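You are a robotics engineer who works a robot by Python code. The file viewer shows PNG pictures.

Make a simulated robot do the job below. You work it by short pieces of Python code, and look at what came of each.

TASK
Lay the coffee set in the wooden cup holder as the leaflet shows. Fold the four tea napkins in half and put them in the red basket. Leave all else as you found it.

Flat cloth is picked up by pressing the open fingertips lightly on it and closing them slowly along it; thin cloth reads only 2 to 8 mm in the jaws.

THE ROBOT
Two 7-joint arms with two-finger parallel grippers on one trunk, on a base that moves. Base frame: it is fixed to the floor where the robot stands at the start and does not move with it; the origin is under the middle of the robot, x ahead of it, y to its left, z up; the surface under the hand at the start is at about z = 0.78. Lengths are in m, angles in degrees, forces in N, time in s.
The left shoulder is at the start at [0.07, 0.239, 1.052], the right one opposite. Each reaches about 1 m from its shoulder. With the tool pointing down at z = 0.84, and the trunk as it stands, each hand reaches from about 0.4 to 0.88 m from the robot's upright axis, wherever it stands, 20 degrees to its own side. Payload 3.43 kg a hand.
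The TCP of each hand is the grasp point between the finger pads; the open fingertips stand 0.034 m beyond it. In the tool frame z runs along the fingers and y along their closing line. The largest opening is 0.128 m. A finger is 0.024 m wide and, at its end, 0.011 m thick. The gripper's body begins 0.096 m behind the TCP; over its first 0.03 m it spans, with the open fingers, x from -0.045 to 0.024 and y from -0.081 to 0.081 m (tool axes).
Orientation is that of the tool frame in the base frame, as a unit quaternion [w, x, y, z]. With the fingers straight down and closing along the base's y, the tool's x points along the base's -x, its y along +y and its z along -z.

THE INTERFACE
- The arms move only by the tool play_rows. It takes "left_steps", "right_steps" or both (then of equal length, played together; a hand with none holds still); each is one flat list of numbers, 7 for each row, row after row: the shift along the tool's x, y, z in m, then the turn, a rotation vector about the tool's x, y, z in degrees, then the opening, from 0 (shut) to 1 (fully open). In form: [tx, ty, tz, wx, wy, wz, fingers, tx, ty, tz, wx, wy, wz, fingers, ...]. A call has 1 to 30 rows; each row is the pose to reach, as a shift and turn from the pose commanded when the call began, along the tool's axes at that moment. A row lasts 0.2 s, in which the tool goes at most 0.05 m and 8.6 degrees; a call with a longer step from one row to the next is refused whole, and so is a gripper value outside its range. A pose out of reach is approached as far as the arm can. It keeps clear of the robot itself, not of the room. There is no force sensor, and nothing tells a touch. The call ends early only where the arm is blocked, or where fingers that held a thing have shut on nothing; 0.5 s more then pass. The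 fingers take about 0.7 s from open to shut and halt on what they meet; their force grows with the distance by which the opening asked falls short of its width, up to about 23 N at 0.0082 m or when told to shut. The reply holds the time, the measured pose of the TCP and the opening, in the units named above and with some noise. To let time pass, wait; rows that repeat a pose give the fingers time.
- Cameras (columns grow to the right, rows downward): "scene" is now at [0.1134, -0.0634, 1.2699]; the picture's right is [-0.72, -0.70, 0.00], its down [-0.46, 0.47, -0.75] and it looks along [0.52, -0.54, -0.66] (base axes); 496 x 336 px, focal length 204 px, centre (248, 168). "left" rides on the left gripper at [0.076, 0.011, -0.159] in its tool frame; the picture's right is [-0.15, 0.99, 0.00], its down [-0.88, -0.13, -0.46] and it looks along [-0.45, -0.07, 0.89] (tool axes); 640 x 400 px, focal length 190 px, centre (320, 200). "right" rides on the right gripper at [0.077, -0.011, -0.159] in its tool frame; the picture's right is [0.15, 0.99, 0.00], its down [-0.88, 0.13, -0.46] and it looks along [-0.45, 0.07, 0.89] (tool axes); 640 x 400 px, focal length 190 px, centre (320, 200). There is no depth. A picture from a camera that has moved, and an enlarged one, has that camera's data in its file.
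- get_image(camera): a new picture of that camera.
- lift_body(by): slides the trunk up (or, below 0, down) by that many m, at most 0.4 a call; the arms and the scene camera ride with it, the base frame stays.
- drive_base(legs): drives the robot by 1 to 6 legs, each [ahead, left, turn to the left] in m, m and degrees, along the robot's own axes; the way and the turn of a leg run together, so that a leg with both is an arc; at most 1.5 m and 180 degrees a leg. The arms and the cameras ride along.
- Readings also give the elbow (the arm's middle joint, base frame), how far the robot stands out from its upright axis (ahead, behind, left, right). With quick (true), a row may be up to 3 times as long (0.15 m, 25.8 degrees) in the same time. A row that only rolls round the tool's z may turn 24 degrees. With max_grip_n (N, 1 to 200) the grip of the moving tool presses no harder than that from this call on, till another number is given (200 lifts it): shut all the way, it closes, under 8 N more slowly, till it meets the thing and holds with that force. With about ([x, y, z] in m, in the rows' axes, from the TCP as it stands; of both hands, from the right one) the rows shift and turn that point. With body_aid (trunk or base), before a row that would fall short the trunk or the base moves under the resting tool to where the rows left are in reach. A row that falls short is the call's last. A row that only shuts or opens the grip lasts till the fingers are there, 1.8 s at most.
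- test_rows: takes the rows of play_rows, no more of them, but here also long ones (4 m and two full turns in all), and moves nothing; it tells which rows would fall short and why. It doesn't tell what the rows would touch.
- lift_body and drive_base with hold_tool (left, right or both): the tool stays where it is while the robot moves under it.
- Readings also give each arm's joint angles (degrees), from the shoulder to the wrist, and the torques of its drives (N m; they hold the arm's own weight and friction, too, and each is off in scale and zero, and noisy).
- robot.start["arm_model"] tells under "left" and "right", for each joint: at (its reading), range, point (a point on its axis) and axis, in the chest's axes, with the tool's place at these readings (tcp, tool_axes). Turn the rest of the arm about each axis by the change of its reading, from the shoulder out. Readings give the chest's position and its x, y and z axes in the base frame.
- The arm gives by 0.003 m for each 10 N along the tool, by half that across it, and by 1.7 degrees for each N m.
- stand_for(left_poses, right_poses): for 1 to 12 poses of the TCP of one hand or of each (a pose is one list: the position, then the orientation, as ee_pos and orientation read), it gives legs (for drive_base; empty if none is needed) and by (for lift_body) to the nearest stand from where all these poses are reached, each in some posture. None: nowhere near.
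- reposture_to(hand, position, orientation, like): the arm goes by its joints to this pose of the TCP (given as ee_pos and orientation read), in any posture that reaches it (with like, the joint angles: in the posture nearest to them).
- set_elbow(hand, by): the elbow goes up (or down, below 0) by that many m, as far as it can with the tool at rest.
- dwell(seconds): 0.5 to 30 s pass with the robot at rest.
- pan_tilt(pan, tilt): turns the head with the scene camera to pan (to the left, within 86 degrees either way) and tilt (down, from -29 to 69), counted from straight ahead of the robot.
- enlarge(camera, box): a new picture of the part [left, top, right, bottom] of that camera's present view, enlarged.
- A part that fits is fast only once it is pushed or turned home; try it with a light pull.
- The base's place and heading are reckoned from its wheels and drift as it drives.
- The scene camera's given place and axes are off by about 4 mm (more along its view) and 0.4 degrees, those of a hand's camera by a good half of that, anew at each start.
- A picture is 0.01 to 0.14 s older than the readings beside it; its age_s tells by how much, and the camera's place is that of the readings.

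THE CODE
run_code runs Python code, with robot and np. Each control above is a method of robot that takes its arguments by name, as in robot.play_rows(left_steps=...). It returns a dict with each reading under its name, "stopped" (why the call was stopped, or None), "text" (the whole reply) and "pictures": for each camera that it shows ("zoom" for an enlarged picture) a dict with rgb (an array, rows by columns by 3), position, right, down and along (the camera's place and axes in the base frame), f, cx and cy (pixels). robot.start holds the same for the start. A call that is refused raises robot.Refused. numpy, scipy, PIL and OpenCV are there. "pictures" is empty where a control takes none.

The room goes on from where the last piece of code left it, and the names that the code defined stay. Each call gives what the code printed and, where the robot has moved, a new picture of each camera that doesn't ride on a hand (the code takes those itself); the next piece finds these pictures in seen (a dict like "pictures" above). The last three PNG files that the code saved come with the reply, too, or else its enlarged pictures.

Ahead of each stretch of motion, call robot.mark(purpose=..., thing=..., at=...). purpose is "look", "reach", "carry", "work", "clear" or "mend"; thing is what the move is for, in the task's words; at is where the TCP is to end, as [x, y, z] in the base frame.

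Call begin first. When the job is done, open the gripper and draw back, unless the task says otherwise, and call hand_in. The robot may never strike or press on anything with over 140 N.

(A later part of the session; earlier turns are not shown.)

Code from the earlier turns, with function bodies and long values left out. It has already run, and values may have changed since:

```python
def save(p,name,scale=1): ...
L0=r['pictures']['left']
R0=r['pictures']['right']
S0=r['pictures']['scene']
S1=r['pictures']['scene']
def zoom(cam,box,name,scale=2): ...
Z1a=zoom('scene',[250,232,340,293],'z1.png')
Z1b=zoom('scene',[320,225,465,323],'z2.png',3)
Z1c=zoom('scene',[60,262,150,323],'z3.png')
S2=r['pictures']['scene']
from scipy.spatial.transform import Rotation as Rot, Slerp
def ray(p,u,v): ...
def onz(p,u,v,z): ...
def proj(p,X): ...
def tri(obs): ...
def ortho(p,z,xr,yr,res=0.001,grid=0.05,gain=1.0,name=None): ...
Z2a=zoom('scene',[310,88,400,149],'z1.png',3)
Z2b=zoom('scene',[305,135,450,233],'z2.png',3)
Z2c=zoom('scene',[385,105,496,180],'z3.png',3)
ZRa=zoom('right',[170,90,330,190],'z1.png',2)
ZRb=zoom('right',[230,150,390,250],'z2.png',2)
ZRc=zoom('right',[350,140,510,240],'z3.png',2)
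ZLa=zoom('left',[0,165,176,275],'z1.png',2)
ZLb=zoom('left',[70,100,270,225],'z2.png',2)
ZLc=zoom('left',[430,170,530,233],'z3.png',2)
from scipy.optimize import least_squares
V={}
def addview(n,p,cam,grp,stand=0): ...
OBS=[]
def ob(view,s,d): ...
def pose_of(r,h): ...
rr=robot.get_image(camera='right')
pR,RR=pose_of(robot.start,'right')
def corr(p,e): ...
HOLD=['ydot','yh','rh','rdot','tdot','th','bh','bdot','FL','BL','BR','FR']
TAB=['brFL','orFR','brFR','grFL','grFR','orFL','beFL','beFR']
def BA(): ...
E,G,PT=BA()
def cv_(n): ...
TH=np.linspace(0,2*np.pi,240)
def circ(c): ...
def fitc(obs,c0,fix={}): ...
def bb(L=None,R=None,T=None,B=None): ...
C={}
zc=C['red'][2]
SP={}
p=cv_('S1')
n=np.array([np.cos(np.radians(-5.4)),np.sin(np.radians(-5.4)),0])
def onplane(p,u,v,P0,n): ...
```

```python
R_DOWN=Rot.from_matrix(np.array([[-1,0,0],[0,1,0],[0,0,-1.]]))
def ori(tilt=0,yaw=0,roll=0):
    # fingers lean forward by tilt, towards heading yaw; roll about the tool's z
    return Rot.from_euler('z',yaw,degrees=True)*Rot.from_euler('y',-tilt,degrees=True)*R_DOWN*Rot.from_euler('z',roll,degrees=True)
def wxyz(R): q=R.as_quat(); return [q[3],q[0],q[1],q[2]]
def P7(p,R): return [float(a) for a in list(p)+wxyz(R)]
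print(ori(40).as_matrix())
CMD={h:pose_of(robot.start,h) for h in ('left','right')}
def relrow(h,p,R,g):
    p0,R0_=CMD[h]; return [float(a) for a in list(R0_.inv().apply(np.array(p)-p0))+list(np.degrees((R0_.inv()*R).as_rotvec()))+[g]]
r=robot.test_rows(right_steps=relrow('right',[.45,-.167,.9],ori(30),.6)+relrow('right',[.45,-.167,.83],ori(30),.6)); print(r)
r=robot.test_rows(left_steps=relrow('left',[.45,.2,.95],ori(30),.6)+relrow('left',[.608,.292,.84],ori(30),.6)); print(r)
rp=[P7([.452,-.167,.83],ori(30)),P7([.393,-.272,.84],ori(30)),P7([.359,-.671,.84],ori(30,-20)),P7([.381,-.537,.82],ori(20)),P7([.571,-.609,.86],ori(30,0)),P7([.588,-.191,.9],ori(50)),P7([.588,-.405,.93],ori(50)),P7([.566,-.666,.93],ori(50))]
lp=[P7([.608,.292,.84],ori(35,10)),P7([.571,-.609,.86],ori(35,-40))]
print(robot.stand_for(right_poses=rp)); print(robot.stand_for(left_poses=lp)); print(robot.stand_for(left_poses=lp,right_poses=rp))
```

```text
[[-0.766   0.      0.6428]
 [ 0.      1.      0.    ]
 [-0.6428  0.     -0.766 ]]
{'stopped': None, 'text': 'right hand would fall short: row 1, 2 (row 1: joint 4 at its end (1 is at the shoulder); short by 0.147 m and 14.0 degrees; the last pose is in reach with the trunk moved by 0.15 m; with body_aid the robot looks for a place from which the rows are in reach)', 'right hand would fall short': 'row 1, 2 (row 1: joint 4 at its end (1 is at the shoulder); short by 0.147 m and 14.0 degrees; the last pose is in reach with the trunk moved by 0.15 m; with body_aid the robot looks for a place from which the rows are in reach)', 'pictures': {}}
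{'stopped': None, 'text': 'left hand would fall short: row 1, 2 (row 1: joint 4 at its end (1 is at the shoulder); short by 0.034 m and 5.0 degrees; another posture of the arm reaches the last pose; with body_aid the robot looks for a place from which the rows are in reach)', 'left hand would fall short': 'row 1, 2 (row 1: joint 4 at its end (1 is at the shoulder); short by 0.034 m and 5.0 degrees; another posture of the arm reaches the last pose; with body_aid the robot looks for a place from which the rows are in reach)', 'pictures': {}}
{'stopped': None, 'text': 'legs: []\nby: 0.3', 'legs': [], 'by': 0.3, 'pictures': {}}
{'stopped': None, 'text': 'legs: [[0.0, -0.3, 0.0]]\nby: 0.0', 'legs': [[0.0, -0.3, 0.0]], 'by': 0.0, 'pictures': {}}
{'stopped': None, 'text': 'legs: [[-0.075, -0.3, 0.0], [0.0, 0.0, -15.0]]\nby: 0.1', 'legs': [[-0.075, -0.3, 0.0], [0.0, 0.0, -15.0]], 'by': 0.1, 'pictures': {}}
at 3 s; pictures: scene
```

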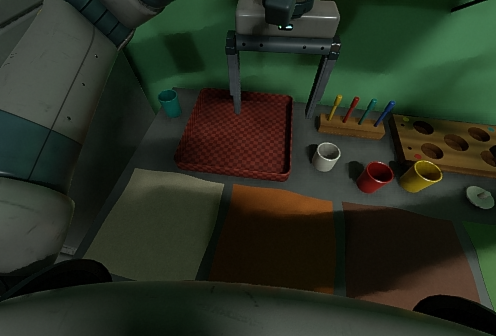

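```python
AM=robot.start['arm_model']
def rodr(a,t):
    K=np.array([[0,-a[2],a[1]],[a[2],0,-a[0]],[-a[1],a[0],0]]); return np.eye(3)+np.sin(t)*K+(1-np.cos(t))*K@K
MD={h:dict(at=np.array(AM[h]['at']),rng=np.array(AM[h]['range']),pt=np.array(AM[h]['point']),ax=np.array([np.array(a)/np.linalg.norm(a) for a in AM[h]['axis']]),tcp=np.array(AM[h]['tcp']),T=Rot.from_matrix(np.array(AM[h]['tool_axes']).T).as_matrix()) for h in AM}
def fk(h,q):
    m=MD[h]; R=np.eye(3); t=np.zeros(3); P=[];A=[]
    for i in range(7):
        P.append(R@m['pt'][i]+t);A.append(R@m['ax'][i])
        Ri=rodr(m['ax'][i],np.radians(q[i]-m['at'][i])); ti=m['pt'][i]-Ri@m['pt'][i]
        t=R@ti+t; R=R@Ri
    return R@m['tcp']+t,R@m['T'],np.array(P),np.array(A)
def chest(stand): # x,y,heading,z
    return np.array([stand[0],stand[1],stand[3]]),Rot.from_euler('z',stand[2],degrees=True).as_matrix()
def ik(h,q,p,R,stand,it=30,null=0.0):
    c,Rc=chest(stand); p=Rc.T@(np.array(p)-c); R=Rc.T@R.as_matrix(); q=np.array(q,float); rg=MD[h]['rng']
    for k in range(it):
        t,T,P,A=fk(h,q); e=np.r_[p-t,0.3*Rot.from_matrix(R@T.T).as_rotvec()]
        if np.linalg.norm(e)<1e-4 and k>1: break
        J=np.r_[np.cross(A,t-P).T,0.3*A.T]
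        mg=np.minimum(q-rg[:,0],rg[:,1]-q); W=np.clip(mg/15,0.02,1)
        Jw=J*W; Jp=Jw.T@np.linalg.inv(Jw@Jw.T+1e-4*np.eye(6)); dq=W*(Jp@e)
        if k<2:
            g=np.where(mg<25,np.sign(rg.mean(1)-q)*(25-mg)/25,0)*0.05
            Jq=np.linalg.pinv(J); dq+=(np.eye(7)-Jq@J)@g
        q=np.clip(q+np.degrees(np.clip(dq,-.3,.3)),rg[:,0],rg[:,1])
    t,T,P,A=fk(h,q)
    return q,np.linalg.norm(p-t),(Rc@P.T).T+c
TA=np.radians(-5.4); EX=np.array([np.cos(TA),np.sin(TA),0]); EY=np.array([-np.sin(TA),np.cos(TA),0])
def shelfdist(X):
    d=np.atleast_2d(X)-PT['shelf']; a=d@EX; b=d@EY; z=np.atleast_2d(X)[:,2]
    def box(lo,hi):
        Q=np.stack([a,b,z],1); return np.linalg.norm(np.maximum(0,np.maximum(np.array(lo)-Q,Q-np.array(hi))),axis=1)
    ds=[box([0,0,1.143],[.3,.45,1.165]),box([0.01,0.01,1.16],[.3,.44,1.45]),box([0.226,-2,0],[1,2,2]),box([-.6,.87,0],[1,2,2])]
    for bb_ in (0.02,0.43):
        A_=np.array([0.226,bb_,1.05]);B_=np.array([0.05,bb_,1.143]);Q=np.stack([a,b,z],1)
        s=np.clip((Q-A_)@(B_-A_)/((B_-A_)@(B_-A_)),0,1); ds.append(np.linalg.norm(Q-A_-s[:,None]*(B_-A_),axis=1)-0.008)
    return np.min(ds,0)
def armclear(P,p,R):
    s=np.linspace(0,1,8)[:,None]
    pts=np.r_[P[1]+(P[3]-P[1])*s,P[3]+(P[5]-P[3])*s]; rad=np.r_[[.07]*8,np.linspace(.07,.055,8)]
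    hp=p+R.apply([[0,0,-.17],[-.01,.05,-.13],[-.01,-.05,-.13],[.08,0,-.165]]); pts=np.r_[pts,hp]; rad=np.r_[rad,.045,.04,.04,.03]
    return float((shelfdist(pts)-rad).min()),float((pts[:16,2]-rad[:16]).min())
def sim(h,q,way,stand,verbose=True):
    c,Rc=chest(stand); t,T,_,_=fk(h,q); p0=Rc@t+c; R0_=Rot.from_matrix(Rc@T); rg=MD[h]['rng']; worst=[]
    for nm,p,R in way:
        p=np.array(p); n=int(max(np.linalg.norm(p-p0)/.03,np.degrees((R0_.inv()*R).magnitude())/6))+1; sl=Slerp([0,1],Rot.concatenate([R0_,R])); em=0;cl=9;mg=999;zl=9
        for i in range(1,n+1):
            pi=p0+(p-p0)*i/n; q,e,P=ik(h,q,pi,sl(i/n),stand); em=max(em,e); a,b=armclear(P,pi,sl(i/n)); cl=min(cl,a); zl=min(zl,b); mg=min(mg,np.minimum(q-rg[:,0],rg[:,1]-q).min())
        if verbose: print(f'{nm:8s} err {em:.3f} clr {cl:.3f} zlow {zl:.2f} marg {mg:.0f}',np.round(q).astype(int),'elb',np.round(P[3],2))
        worst.append((em,cl,mg)); p0,R0_=p,R
    return q,np.array(worst)
qR=robot.start['right_joint angles']; qL=robot.start['left_joint angles']
for h in MD: print(h,np.linalg.norm(MD[h]['pt'][3]-MD[h]['pt'][1]),np.linalg.norm(MD[h]['pt'][5]-MD[h]['pt'][3]))
wayR=[('pre',[.42,-.2,.93],ori(30)),('bowl',[.452,-.167,.83],ori(30)),('up',[.452,-.167,.92],ori(30)),('hc',[.534,-.532,.92],ori(30)),('hc',[.534,-.532,.84],ori(30)),('lid',[.381,-.537,.83],ori(20)),('yel',[.406,-.383,.85],ori(35)),('hy',[.583,-.461,.93],ori(35)),('hy',[.583,-.461,.86],ori(35)),('red',[.393,-.272,.85],ori(30)),('blue',[.359,-.671,.85],ori(30)),('spy',[.588,-.191,.9],ori(50)),('spy',[.588,-.191,.95],ori(50)),('yh',[.588,-.405,.95],ori(50)),('th',[.566,-.666,.95],ori(50)),('bh',[.48,-.66,.9],ori(50))]
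wayL=[('back',[.4,.15,.95],ori(30,10)),('teal',[.608,.292,.85],ori(35,20)),('up',[.55,.25,.93],ori(40,10)),('mid',[.48,-.2,.95],ori(45,-20)),('ht',[.571,-.609,.96],ori(40,-45)),('ht',[.571,-.609,.86],ori(40,-45))]
for st in [(-.15,-.25,-5,1.052),(-.15,-.25,-15,1.15)]:
    print(st); sim('right',qR,wayR,st); sim('left',qL,wayL,st)
```

```text
left 0.42967697168919816 0.3382478676946833
right 0.42961010230207575 0.33813083266688354
(-0.15, -0.25, -5, 1.052)
pre      err 0.157 clr 0.103 zlow 0.98 marg 0 [-66 147  79 125  74 -67  98] elb [ 0.22 -0.73  1.2 ]
bowl     err 0.214 clr 0.099 zlow 0.98 marg 0 [-66 147  68 123  64 -56 102] elb [ 0.22 -0.73  1.2 ]
up       err 0.207 clr 0.089 zlow 0.98 marg 0 [-66 147  77 121  72 -63  97] elb [ 0.22 -0.73  1.2 ]
hc       err 0.171 clr 0.035 zlow 0.98 marg 0 [-62 141  60 104  81 -58  63] elb [ 0.19 -0.77  1.21]
hc       err 0.000 clr 0.105 zlow 0.98 marg 3 [-63 144  48 105  74 -47  72] elb [ 0.21 -0.75  1.2 ]
lid      err 0.000 clr 0.132 zlow 0.98 marg 4 [-56 137  44 127  76 -53  80] elb [ 0.15 -0.79  1.22]
yel      err 0.035 clr 0.153 zlow 0.98 marg 0 [-66 147  62 132  57 -67 104] elb [ 0.22 -0.73  1.19]
hy       err 0.027 clr 0.038 zlow 0.98 marg 0 [-66 147  65  99  75 -58  69] elb [ 0.22 -0.73  1.19]
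hy       err 0.035 clr 0.052 zlow 0.98 marg 0 [-66 147  56 102  69 -49  76] elb [ 0.22 -0.73  1.19]
red      err 0.114 clr 0.071 zlow 0.98 marg 0 [-66 147  68 130  66 -64 103] elb [ 0.22 -0.73  1.2 ]
blue     err 0.092 clr 0.141 zlow 0.98 marg 0 [-39 117  26 130  66 -48  66] elb [ 0.02 -0.88  1.19]
spy      err 0.224 clr 0.053 zlow 0.98 marg 0 [-66 147  68 114  47 -56 101] elb [ 0.22 -0.73  1.2 ]
spy      err 0.218 clr 0.041 zlow 0.98 marg 0 [-66 147  72 113  51 -59  96] elb [ 0.22 -0.73  1.2 ]
yh       err 0.190 clr 0.039 zlow 0.98 marg 0 [-66 147  66 109  53 -58  88] elb [ 0.22 -0.73  1.2 ]
th       err 0.019 clr 0.043 zlow 0.98 marg 0 [-41 143  19 105  49 -20  93] elb [ 0.13 -0.76  1.29]
bh       err 0.000 clr 0.161 zlow 0.98 marg 6 [-41 132  20 122  32 -33 102] elb [ 0.08 -0.82  1.26]
back     err 0.000 clr 0.066 zlow 0.98 marg 5 [ 98  79 -80 130  76 -90  64] elb [0.08 0.39 1.07]
teal     err 0.000 clr 0.066 zlow 0.97 marg 17 [ 87  68 -87  87  63 -66  49] elb [0.16 0.35 1.04]
up       err 0.000 clr 0.072 zlow 0.98 marg 39 [ 92  76 -83 105  64 -70  47] elb [0.11 0.38 1.06]
mid      err 0.000 clr 0.074 zlow 0.98 marg 17 [ 94  38 -84 126  55 -82  74] elb [0.31 0.19 1.08]
ht       err 0.000 clr -0.021 zlow 0.98 marg 7 [ 95 -16 -82  50  71 -63  29] elb [ 0.32 -0.2   1.09]
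ht       err 0.000 clr -0.001 zlow 0.97 marg 8 [ 87 -15 -87  52  65 -56  33] elb [ 0.33 -0.19  1.04]
(-0.15, -0.25, -15, 1.15)
pre      err 0.246 clr 0.103 zlow 1.08 marg 0 [-66 147  70 128  62 -53 100] elb [ 0.14 -0.79  1.3 ]
bowl     err 0.324 clr 0.116 zlow 1.08 marg 0 [-66 147  65 122  62 -44  96] elb [ 0.14 -0.79  1.29]
up       err 0.314 clr 0.089 zlow 1.08 marg 0 [-66 147  69 125  61 -50  99] elb [ 0.14 -0.79  1.29]
hc       err 0.266 clr 0.041 zlow 1.08 marg 0 [-66 147  54 103  73 -43  67] elb [ 0.14 -0.79  1.29]
hc       err 0.110 clr 0.123 zlow 1.05 marg 0 [-66 147  46 104  63 -34  77] elb [ 0.13 -0.79  1.28]
lid      err 0.096 clr 0.170 zlow 1.02 marg 0 [-66 147  43 120  65 -43  82] elb [ 0.13 -0.79  1.28]
yel      err 0.138 clr 0.169 zlow 1.03 marg 0 [-66 147  52 129  44 -50 105] elb [ 0.14 -0.79  1.29]
hy       err 0.135 clr 0.045 zlow 1.07 marg 0 [-66 147  58 103  65 -41  75] elb [ 0.14 -0.79  1.29]
hy       err 0.167 clr 0.064 zlow 1.08 marg 0 [-66 147  51 104  57 -36  83] elb [ 0.14 -0.79  1.29]
red      err 0.213 clr 0.103 zlow 1.08 marg 0 [-66 147  59 131  53 -50 104] elb [ 0.14 -0.79  1.29]
blue     err 0.191 clr 0.171 zlow 1.00 marg 0 [-59 139  26 122  44 -33  91] elb [ 0.07 -0.83  1.3 ]
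spy      err 0.332 clr 0.090 zlow 1.00 marg 0 [-66 147  55 121  28 -44 114] elb [ 0.14 -0.79  1.29]
spy      err 0.324 clr 0.041 zlow 1.08 marg 0 [-66 147  61 120  31 -46 111] elb [ 0.14 -0.79  1.29]
yh       err 0.298 clr 0.039 zlow 1.08 marg 0 [-66 147  59 110  41 -44  96] elb [ 0.14 -0.79  1.29]
th       err 0.142 clr 0.051 zlow 1.05 marg 0 [-66 147  42  97  42 -27  89] elb [ 0.13 -0.8   1.28]
bh       err 0.000 clr 0.161 zlow 1.00 marg 1 [-63 144  32 112  16 -34 115] elb [ 0.11 -0.81  1.29]
back     err 0.003 clr 0.025 zlow 1.08 marg 0 [ 86  98 -85 138  63 -78  68] elb [0.06 0.39 1.15]
teal     err 0.000 clr 0.070 zlow 0.99 marg 10 [ 79  82 -94  91  58 -53  58] elb [0.17 0.35 1.13]
up       err 0.000 clr 0.075 zlow 1.01 marg 34 [ 83  93 -90 110  56 -57  54] elb [0.1  0.38 1.15]
mid      err 0.000 clr 0.074 zlow 1.05 marg 9 [ 84  52 -89 135  40 -82  82] elb [0.34 0.19 1.12]
ht       err 0.000 clr -0.036 zlow 1.05 marg 12 [ 88   0 -88  67  61 -60  44] elb [ 0.38 -0.17  1.13]
ht       err 0.000 clr -0.021 zlow 0.99 marg 23 [ 80   0 -91  64  54 -54  46] elb [ 0.38 -0.18  1.08]
at 3 s; pictures: none, as the robot has not moved
```

```python
wayR=[('pre',[.42,-.2,.93],ori(30,15)),('bowl',[.452,-.167,.83],ori(30,15)),('up',[.452,-.167,.92],ori(30,15)),('hc',[.534,-.532,.92],ori(30)),('hc',[.534,-.532,.84],ori(30)),('lid',[.381,-.537,.83],ori(20)),('yel',[.406,-.383,.85],ori(35,15)),('hy',[.583,-.461,.93],ori(35,15)),('hy',[.583,-.461,.86],ori(35,15)),('red',[.393,-.272,.85],ori(30)),('blue',[.359,-.671,.85],ori(30)),('spy',[.588,-.191,.9],ori(50,10)),('spy',[.588,-.191,.95],ori(50,10)),('yh',[.588,-.405,.95],ori(50)),('th',[.566,-.666,.95],ori(50)),('bh',[.48,-.66,.9],ori(50))]
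wayL=[('back',[.4,.15,.95],ori(30,10)),('teal',[.608,.292,.85],ori(50,20)),('up',[.55,.25,.93],ori(50,10)),('mid',[.48,-.2,.95],ori(50,-20)),('ht',[.571,-.609,.95],ori(50,-35)),('ht',[.571,-.609,.86],ori(50,-35))]
for st in [(-.15,-.25,0,1.052),(-.15,-.2,-5,1.052),(-.15,-.2,-5,1.15)]:
    print(st)
    q0,e,P=ik('right',[70,50,-70,110,60,-70,60],wayR[0][1],wayR[0][2],st,it=100)
    sim('right',q0,wayR,st); sim('left',qL,wayL,st)
```

```text
(-0.15, -0.25, 0, 1.052)
pre      err 0.000 clr 0.082 zlow 0.98 marg 16 [ 90  14 -76 115  65 -99  81] elb [ 0.34 -0.56  1.06]
bowl     err 0.000 clr 0.084 zlow 0.94 marg 18 [ 83  11 -85 107  55 -90  80] elb [ 0.34 -0.53  1.01]
up       err 0.000 clr 0.064 zlow 0.95 marg 21 [ 91  10 -80 106  64 -94  78] elb [ 0.34 -0.53  1.07]
hc       err 0.000 clr 0.022 zlow 0.98 marg 21 [ 89  50 -78 108  68 -85  57] elb [ 0.22 -0.8   1.06]
hc       err 0.000 clr 0.105 zlow 0.95 marg 32 [ 82  51 -81 109  61 -79  60] elb [ 0.21 -0.8   1.02]
lid      err 0.000 clr 0.132 zlow 0.95 marg 13 [ 82  60 -81 131  70 -88  70] elb [ 0.16 -0.84  1.03]
yel      err 0.000 clr 0.156 zlow 0.94 marg 9 [ 82  43 -82 135  54 -87  76] elb [ 0.25 -0.75  1.01]
hy       err 0.000 clr 0.054 zlow 0.95 marg 13 [ 89  43 -78 101  68 -76  44] elb [ 0.25 -0.76  1.06]
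hy       err 0.000 clr 0.065 zlow 0.95 marg 41 [ 83  44 -80 102  62 -70  46] elb [ 0.25 -0.76  1.02]
red      err 0.000 clr 0.062 zlow 0.95 marg 13 [  85   20  -84  125   59 -102  100] elb [ 0.33 -0.6   1.02]
blue     err 0.000 clr 0.138 zlow 0.96 marg 5 [ 86  83 -86 133  66 -72  54] elb [ 0.   -0.91  1.05]
spy      err 0.000 clr 0.056 zlow 0.97 marg 10 [ 88  13 -87  97  40 -79  78] elb [ 0.34 -0.55  1.04]
spy      err 0.000 clr 0.020 zlow 0.98 marg 34 [ 92  13 -85  97  44 -81  75] elb [ 0.34 -0.55  1.07]
yh       err 0.000 clr 0.010 zlow 0.98 marg 33 [ 91  37 -84 110  45 -81  75] elb [ 0.28 -0.72  1.07]
th       err 0.000 clr 0.028 zlow 0.98 marg 31 [ 90  67 -82 109  56 -61  50] elb [ 0.12 -0.87  1.06]
bh       err 0.000 clr 0.161 zlow 0.97 marg 19 [ 85  75 -84 125  48 -61  60] elb [ 0.06 -0.89  1.04]
back     err 0.000 clr 0.066 zlow 0.98 marg 5 [ 97  72 -79 128  75 -90  64] elb [0.08 0.39 1.08]
teal     err 0.000 clr 0.066 zlow 0.95 marg 19 [ 81  65 -86  94  43 -58  63] elb [0.13 0.36 1.02]
up       err 0.000 clr 0.066 zlow 0.96 marg 36 [ 88  72 -83 108  52 -62  54] elb [0.08 0.39 1.05]
mid      err 0.000 clr 0.068 zlow 0.98 marg 17 [ 91  33 -83 125  48 -81  74] elb [0.29 0.2  1.07]
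ht       err 0.000 clr 0.023 zlow 0.98 marg 3 [ 92 -20 -85  55  54 -58  49] elb [ 0.31 -0.19  1.07]
ht       err 0.000 clr 0.047 zlow 0.95 marg 3 [ 85 -20 -90  55  47 -53  54] elb [ 0.31 -0.19  1.02]
(-0.15, -0.2, -5, 1.052)
pre      err 0.000 clr 0.091 zlow 0.98 marg 20 [ 91  15 -77 116  67 -95  77] elb [ 0.31 -0.56  1.07]
bowl     err 0.000 clr 0.096 zlow 0.94 marg 22 [ 83  12 -85 108  56 -88  75] elb [ 0.31 -0.53  1.01]
up       err 0.000 clr 0.078 zlow 0.95 marg 23 [ 90  11 -79 107  65 -92  74] elb [ 0.32 -0.53  1.06]
hc       err 0.000 clr 0.022 zlow 0.98 marg 23 [ 88  48 -76 103  69 -83  49] elb [ 0.18 -0.76  1.05]
hc       err 0.000 clr 0.105 zlow 0.94 marg 34 [ 81  48 -79 104  62 -76  51] elb [ 0.17 -0.77  1.01]
lid      err 0.000 clr 0.132 zlow 0.94 marg 18 [ 81  59 -79 126  71 -85  61] elb [ 0.11 -0.81  1.02]
yel      err 0.000 clr 0.156 zlow 0.93 marg 12 [ 80  44 -80 132  55 -83  67] elb [ 0.2  -0.74  1.  ]
hy       err 0.000 clr 0.054 zlow 0.94 marg 16 [ 88  41 -76  96  70 -74  36] elb [ 0.22 -0.73  1.05]
hy       err 0.000 clr 0.065 zlow 0.94 marg 43 [ 82  41 -78  97  65 -69  38] elb [ 0.21 -0.73  1.01]
red      err 0.000 clr 0.062 zlow 0.94 marg 15 [  84   22  -83  126   58 -100   93] elb [ 0.29 -0.61  1.01]
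blue     err 0.000 clr 0.150 zlow 0.95 marg 9 [ 83  80 -82 126  69 -69  44] elb [-0.03 -0.87  1.05]
spy      err 0.000 clr 0.056 zlow 0.95 marg 16 [ 85  13 -84  97  39 -77  72] elb [ 0.31 -0.54  1.02]
spy      err 0.000 clr 0.020 zlow 0.97 marg 36 [ 89  13 -82  97  44 -79  70] elb [ 0.31 -0.54  1.05]
yh       err 0.000 clr 0.010 zlow 0.98 marg 35 [ 88  35 -80 107  46 -78  67] elb [ 0.24 -0.7   1.05]
th       err 0.000 clr 0.028 zlow 0.98 marg 36 [ 87  62 -78 101  60 -58  40] elb [ 0.09 -0.82  1.05]
bh       err 0.000 clr 0.161 zlow 0.96 marg 26 [ 81  72 -79 118  52 -57  51] elb [ 0.02 -0.85  1.03]
back     err 0.000 clr 0.031 zlow 0.98 marg 5 [ 98  73 -80 133  75 -93  73] elb [0.13 0.42 1.08]
teal     err 0.000 clr 0.027 zlow 0.95 marg 13 [ 83  69 -88 101  40 -62  71] elb [0.15 0.41 1.03]
up       err 0.000 clr 0.023 zlow 0.97 marg 29 [ 90  76 -85 115  49 -67  62] elb [0.11 0.43 1.05]
mid      err 0.000 clr 0.027 zlow 0.98 marg 14 [ 93  32 -85 126  47 -85  80] elb [0.33 0.2  1.07]
ht       err 0.000 clr 0.022 zlow 0.98 marg 1 [ 93 -22 -86  47  55 -57  49] elb [ 0.3  -0.19  1.08]
ht       err 0.000 clr 0.047 zlow 0.95 marg 1 [ 86 -22 -91  48  48 -53  54] elb [ 0.3  -0.19  1.02]
(-0.15, -0.2, -5, 1.15)
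pre      err 0.000 clr 0.091 zlow 1.01 marg 21 [ 79  16 -81 117  54 -94  76] elb [ 0.3  -0.56  1.08]
bowl     err 0.000 clr 0.098 zlow 0.95 marg 24 [ 72  12 -87 106  44 -85  74] elb [ 0.3  -0.53  1.02]
up       err 0.000 clr 0.079 zlow 0.97 marg 24 [ 79  11 -82 108  53 -91  73] elb [ 0.31 -0.53  1.08]
hc       err 0.000 clr 0.022 zlow 1.01 marg 25 [ 78  48 -77 104  60 -76  51] elb [ 0.17 -0.77  1.09]
hc       err 0.000 clr 0.105 zlow 0.99 marg 41 [ 71  47 -79 102  54 -70  53] elb [ 0.17 -0.76  1.06]
lid      err 0.000 clr 0.132 zlow 0.99 marg 20 [ 69  58 -80 124  59 -79  61] elb [ 0.1  -0.81  1.07]
yel      err 0.000 clr 0.156 zlow 0.96 marg 15 [ 68  44 -82 129  41 -79  66] elb [ 0.18 -0.74  1.03]
hy       err 0.000 clr 0.054 zlow 0.97 marg 18 [ 79  41 -78  97  62 -67  38] elb [ 0.21 -0.73  1.09]
hy       err 0.000 clr 0.065 zlow 0.99 marg 47 [ 73  41 -80  95  57 -62  39] elb [ 0.2  -0.73  1.06]
red      err 0.000 clr 0.062 zlow 0.94 marg 16 [ 70  22 -84 124  43 -99  89] elb [ 0.27 -0.61  1.01]
blue     err 0.000 clr 0.155 zlow 0.95 marg 11 [ 69  79 -83 124  57 -59  49] elb [-0.03 -0.86  1.11]
spy      err 0.000 clr 0.056 zlow 0.97 marg 18 [ 74  13 -84  95  28 -75  71] elb [ 0.3  -0.54  1.04]
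spy      err 0.000 clr 0.020 zlow 0.98 marg 36 [ 78  13 -81  97  33 -78  70] elb [ 0.31 -0.54  1.07]
yh       err 0.000 clr 0.010 zlow 1.00 marg 37 [ 76  35 -79 107  35 -75  69] elb [ 0.23 -0.69  1.07]
th       err 0.000 clr 0.028 zlow 1.00 marg 36 [ 75  62 -78 101  50 -51  45] elb [ 0.09 -0.82  1.1 ]
bh       err 0.000 clr 0.161 zlow 1.00 marg 28 [ 67  71 -78 116  39 -49  57] elb [ 0.02 -0.85  1.09]
back     err 0.000 clr 0.027 zlow 1.07 marg 5 [ 86  74 -85 136  61 -85  77] elb [0.12 0.42 1.14]
teal     err 0.000 clr 0.026 zlow 0.95 marg 11 [ 73  67 -90  98  30 -55  80] elb [0.16 0.4  1.09]
up       err 0.000 clr 0.024 zlow 0.97 marg 30 [ 79  75 -88 114  37 -59  71] elb [0.11 0.43 1.12]
mid      err 0.000 clr 0.028 zlow 1.03 marg 15 [ 82  32 -89 126  33 -83  82] elb [0.33 0.2  1.1 ]
ht       err 0.000 clr 0.020 zlow 1.03 marg 1 [ 84 -22 -88  47  46 -53  53] elb [ 0.3  -0.19  1.11]
ht       err 0.003 clr 0.041 zlow 0.96 marg 0 [ 75 -23 -90  43  38 -47  54] elb [ 0.29 -0.19  1.05]
at 3 s; pictures: none, as the robot has not moved
```

```python
print('counter top corner',[onz(cv_('S0'),1262/3,340/3,z) for z in (0.85,0.9,0.95)],[onz(cv_('S0'),1335/3,275/3,z) for z in (0.9,)])
print('floor corner',onz(cv_('R0'),332/2,77/2,0.0),onz(cv_('R0'),100/2,0,0.9), onz(cv_('R0'),332/2,70/2,0.1))
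LAST=robot.start
GR={'left':1.0,'right':1.0}
def sync(r,hs=('left','right')):
    global LAST; LAST=r
    for h in hs: CMD[h]=pose_of(r,h)
def dense(h,way,rad=0.03):
    """way: list of (p,R,g,step). Returns rows (p,R,g) with rounded corners and eased ends."""
    p0,R0_=CMD[h]; pts=[np.array(p0)]+[np.array(w[0],float) for w in way]; Rs=[R0_]+[w[1] for w in way]; gs=[GR[h]]+[w[2] for w in way]
    T=[0]
    for i,w in enumerate(way):
        st=w[3]; T.append(T[-1]+max(np.linalg.norm(pts[i+1]-pts[i])/st,np.degrees((Rs[i].inv()*Rs[i+1]).magnitude())/7.5,abs(gs[i+1]-gs[i])/0.3,0.3))
    T=np.array(T); n=int(np.ceil(T[-1]+rad_t)); sl=Slerp(T,Rot.concatenate(Rs)); out=[]
    for k in range(1,n+1):
        tc=k/n*(T[-1]+rad_t)-rad_t/2; ts=np.clip(tc+np.linspace(-.5,.5,9)*rad_t,0,T[-1])
        p=np.array([np.interp(ts,T,np.array(pts)[:,j]).mean() for j in range(3)])
        out.append((p,sl(ts).mean(),float(np.interp(ts,T,gs).mean())))
    out[-1]=(pts[-1],Rs[-1],gs[-1]); return out
rad_t=1.0
def stand_of(r):
    c=r['chest position']; return (c[0],c[1],r['robot x, y, heading'][2],c[2])
def check(h,rows):
    q=LAST[h+'_joint angles']; st=stand_of(LAST); cl=9;em=0;mg=99
    for p,R,g in rows:
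        q,e,P=ik(h,q,p,R,st); cl=min(cl,armclear(P,p,R)[0]); em=max(em,e); rg=MD[h]['rng']; mg=min(mg,np.minimum(q-rg[:,0],rg[:,1]-q).min())
    return dict(clear=round(cl,3),err=round(em,3),marg=round(mg),q=np.round(q))
def flat(h,rows): return [x for p,R,g in rows for x in relrow(h,p,R,float(np.clip(g,0,1)))]
def play(rows,test=False,minclear=0.008,**kw):
    """rows: dict hand -> list of (p,R,g)"""
    n=max(len(v) for v in rows.values()); rows={h:v+[v[-1]]*(n-len(v)) for h,v in rows.items()}
    for h,v in rows.items():
        c=check(h,v); 
        if test: print(h,len(v),c)
        elif c['clear']<minclear: raise Exception(f'too near {h} {c}')
    for i in range(0,n,30):
        a={h+'_steps':flat(h,v[i:i+30]) for h,v in rows.items()}
        t=robot.test_rows(**a)
        if test:
            print(t['text'])
            continue
        if 'would fall short' in t['text'] and not kw.get('body_aid'): raise Exception(t['text'])
        r=robot.play_rows(**a,**kw); global LAST; LAST=r
        for h,v in rows.items():
            p,R,g=v[min(i+29,n-1)]; CMD[h]=(p,R); GR[h]=g
        if r['stopped']:
            print('STOPPED',r['text']); sync(r,rows.keys()); raise Exception('stopped')
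    if test: return
    for h in rows:
        p,R=pose_of(r,h); print(h,'t',r['t'],'at',p,'err mm',np.round((p-CMD[h][0])*1000,1),'deg',np.round(np.degrees((R*CMD[h][1].inv()).as_rotvec()),1),'w',r[h+'_grip_width'],'q',np.round(r[h+'_joint angles']).astype(int),'elb',r[h+'_elbow'])
    return r
def go(h,way,**kw): return play({h:dense(h,way)},**kw)
def grip(h,g,n=1,**kw): return play({h:[(CMD[h][0],CMD[h][1],g)]*n},**kw)
def W(w): return w/0.128
def mark(pu,th,at): robot.mark(purpose=pu,thing=th,at=[round(float(a),4) for a in at])
go('left',[([.42,0,.99],ori(5),1,.045)],test=True)
```

```text
counter top corner [array([ 0.1587, -1.2381,  0.85  ]), array([ 0.1538, -1.0989,  0.9   ]), array([ 0.1488, -0.9598,  0.95  ])] [array([ 0.1254, -1.4571,  0.9   ])]
floor corner [ 0.1455 -1.2607  0.    ] [ 0.2605 -0.7634  0.9   ] [ 0.1475 -1.1918  0.1   ]
left 2 {'clear': 0.009, 'err': np.float64(0.0), 'marg': 5, 'q': array([  98.,   14.,  -68.,  121.,  104., -108.,  110.])}
every row is in reach
at 3 s; pictures: scene
```

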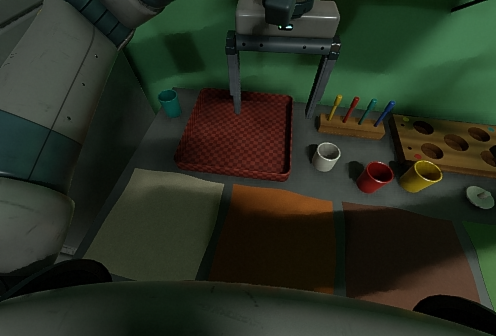

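```python
mark('reach','coffee set',[0.236,-0.763,0.98])
r=robot.drive_base(legs=[[-0.15,-0.27,0]]); print(r['text'])
r=robot.pan_tilt(pan=-14,tilt=40); sync(r)
S3=robot.get_image(camera='scene')['pictures']['scene']; save(S3,'scene3.png',3)
L1=robot.get_image(camera='left')['pictures']['left']; save(L1,'left1.png',2)
R1=robot.get_image(camera='right')['pictures']['right']; save(R1,'right1.png',2)
```

```text
t: 5.3
left_ee_pos: [0.2917, -0.2839, 0.996]
left_orientation: [-0.001, 0.0, 1.0, 0.002]
left_grip_width: 0.128
left_joint angles: [94.9, 11.3, -65.1, 113.3, 105.4, -111.6, 106.0]
left_joint torques: [23.17, -0.21, 10.52, -0.55, -0.04, 0.09, -0.24]
left_elbow: [0.344, 0.025, 1.102]
right_ee_pos: [0.2354, -0.7634, 0.9793]
right_orientation: [-0.001, 0.002, 1.0, 0.001]
right_grip_width: 0.128
right_joint angles: [8.9, 116.6, -1.7, 122.1, 116.5, -82.7, 28.0]
right_joint torques: [7.28, 18.7, 8.98, -3.47, 0.08, 0.45, 0.1]
right_elbow: [-0.078, -0.892, 1.246]
trunk travel left (down, up): [-0.532, 0.408]
robot x, y, heading: [-0.152, -0.2689, -0.2]
stands out: [0.57, 0.3, 0.37, 0.71]
chest position: [-0.1468, -0.2712, 1.052]
chest axes: [[1.0, -0.0023, -0.0027], [0.0023, 1.0, 0.0025], [0.0027, -0.0025, 1.0]]
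head pan, tilt: [4.9, 58.0]
at 7 s; pictures: scene, scene3.png, left1.png, right1.png
```

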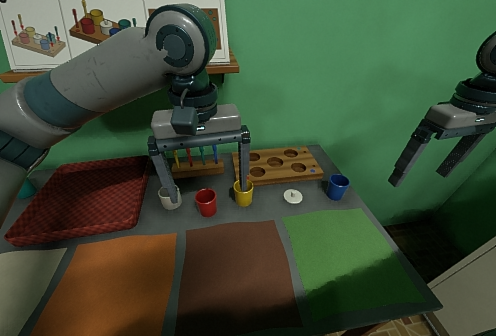

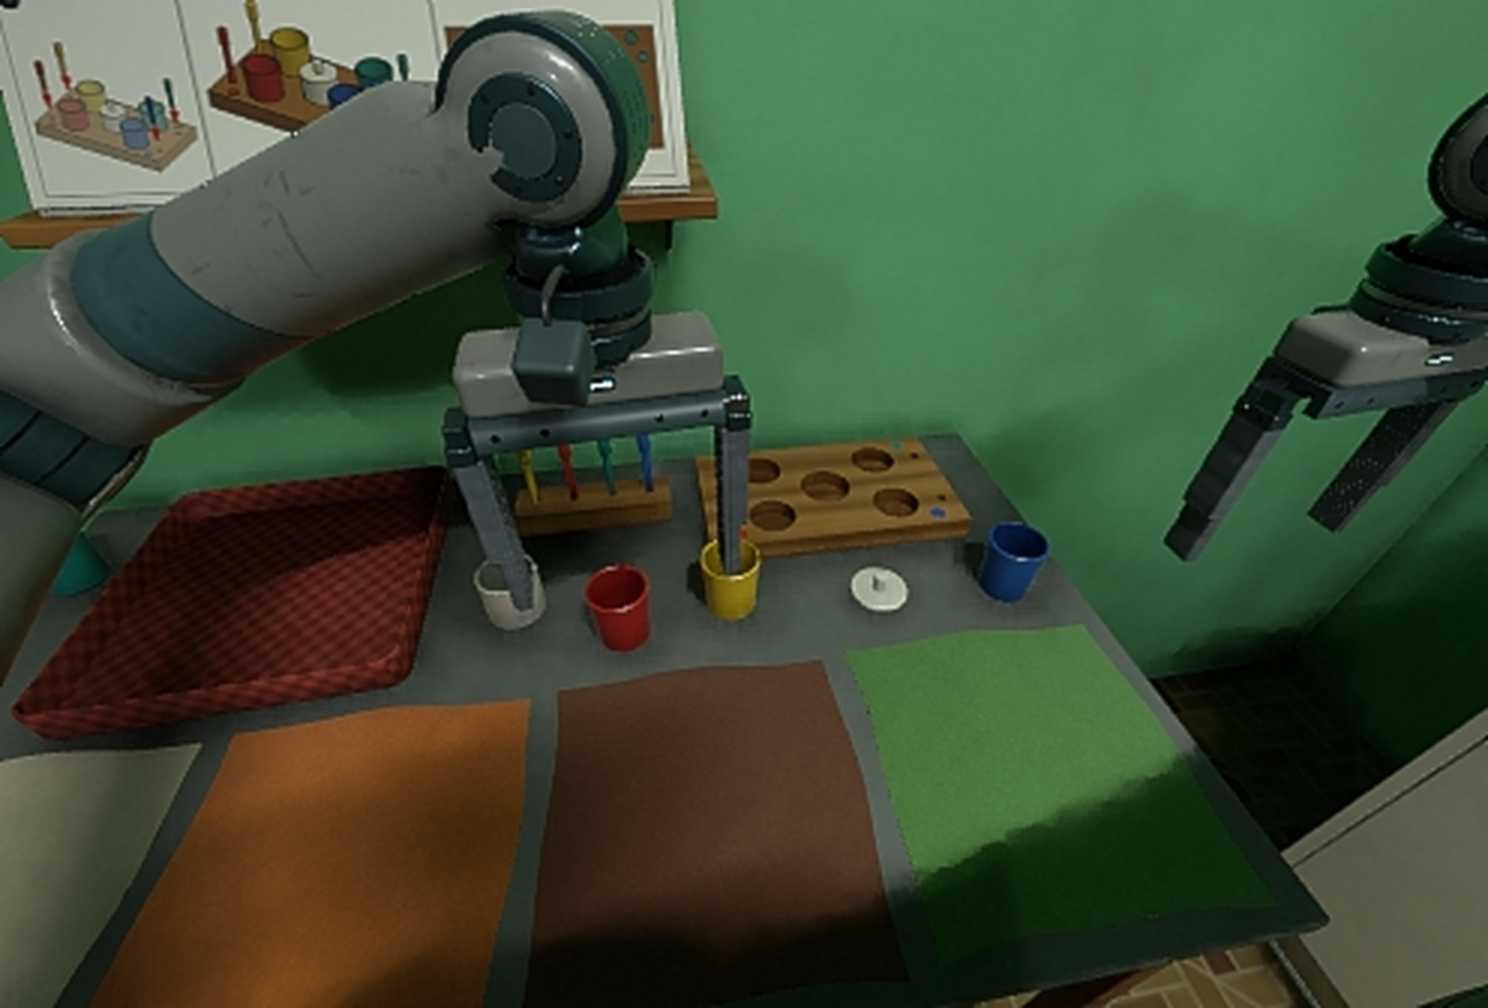

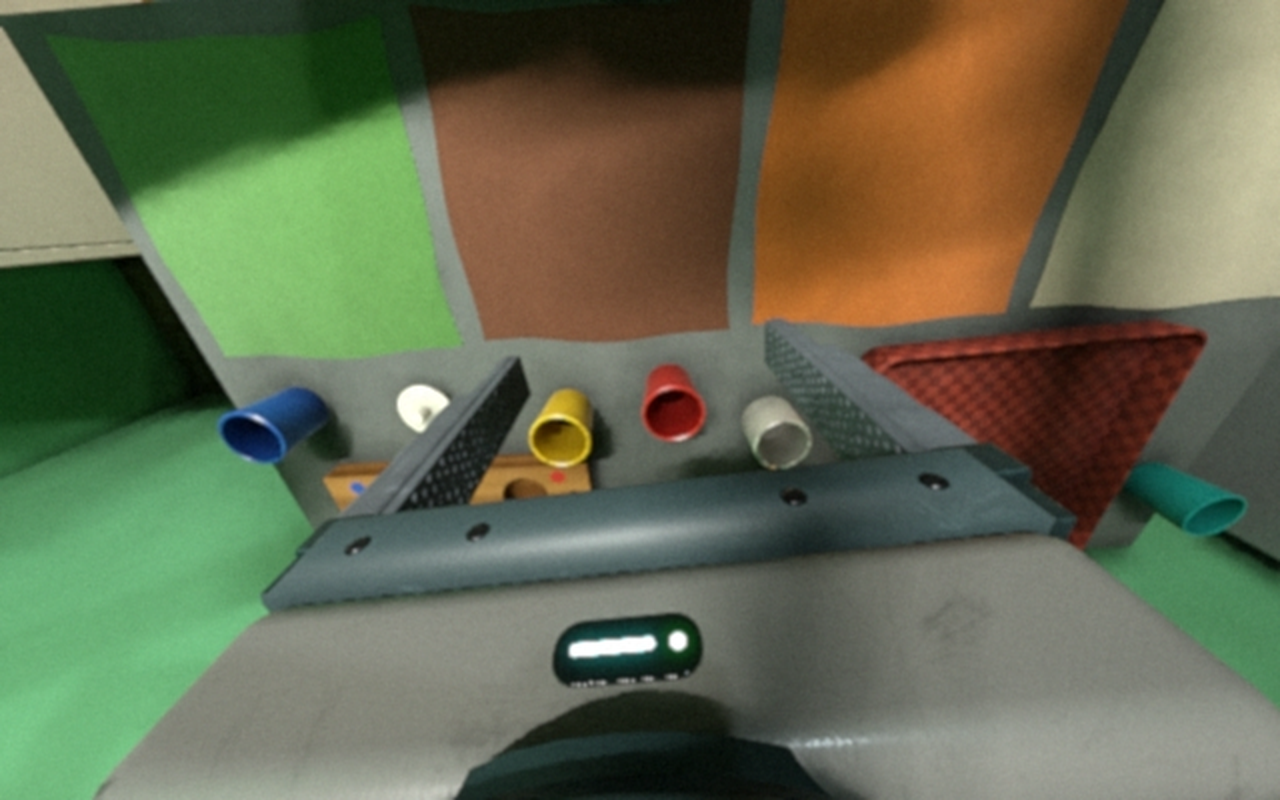

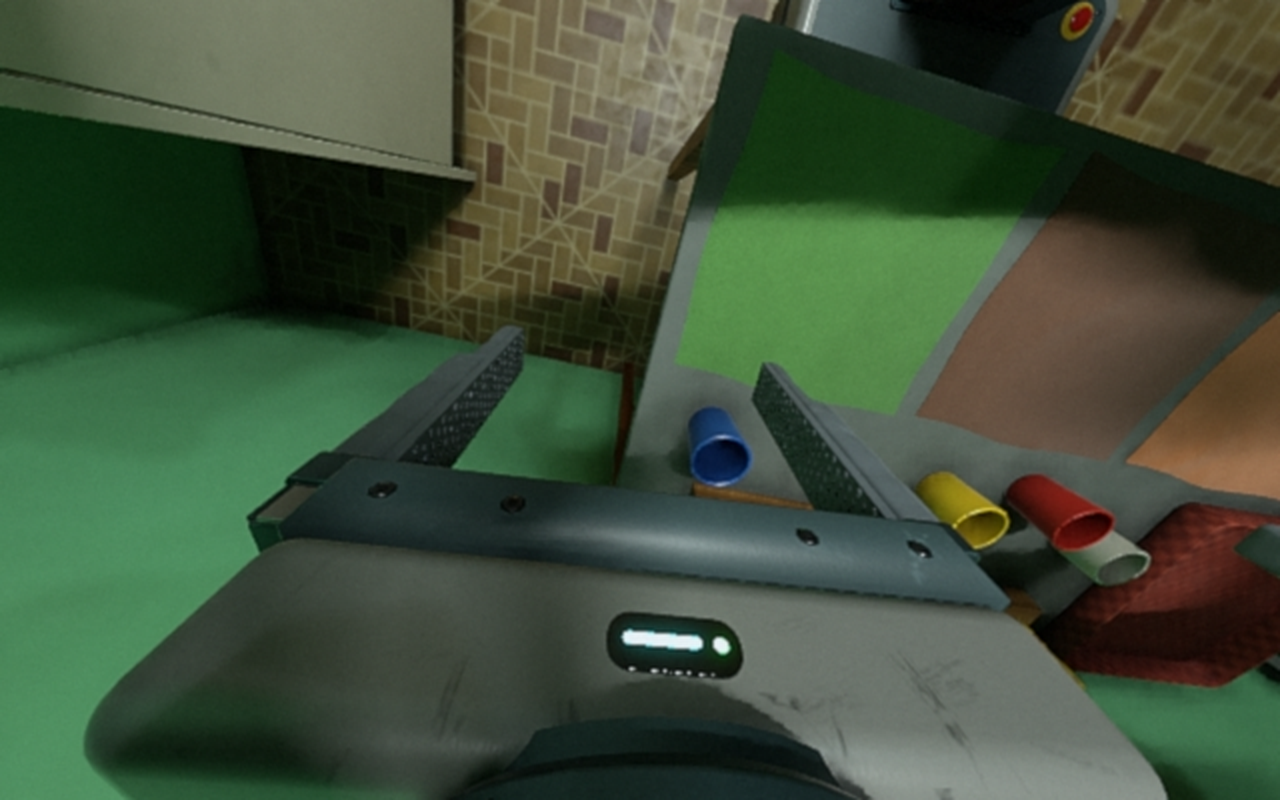

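```python
zoom('scene',[0,0,100,68],'z1.png',2)
Z3a=zoom('scene',[230,135,354,219],'z2.png',3)
ZL1=zoom('left',[255,150,415,250],'z3.png',2)
```

```text
at 7 s; pictures: z1.png, z2.png, z3.png
```

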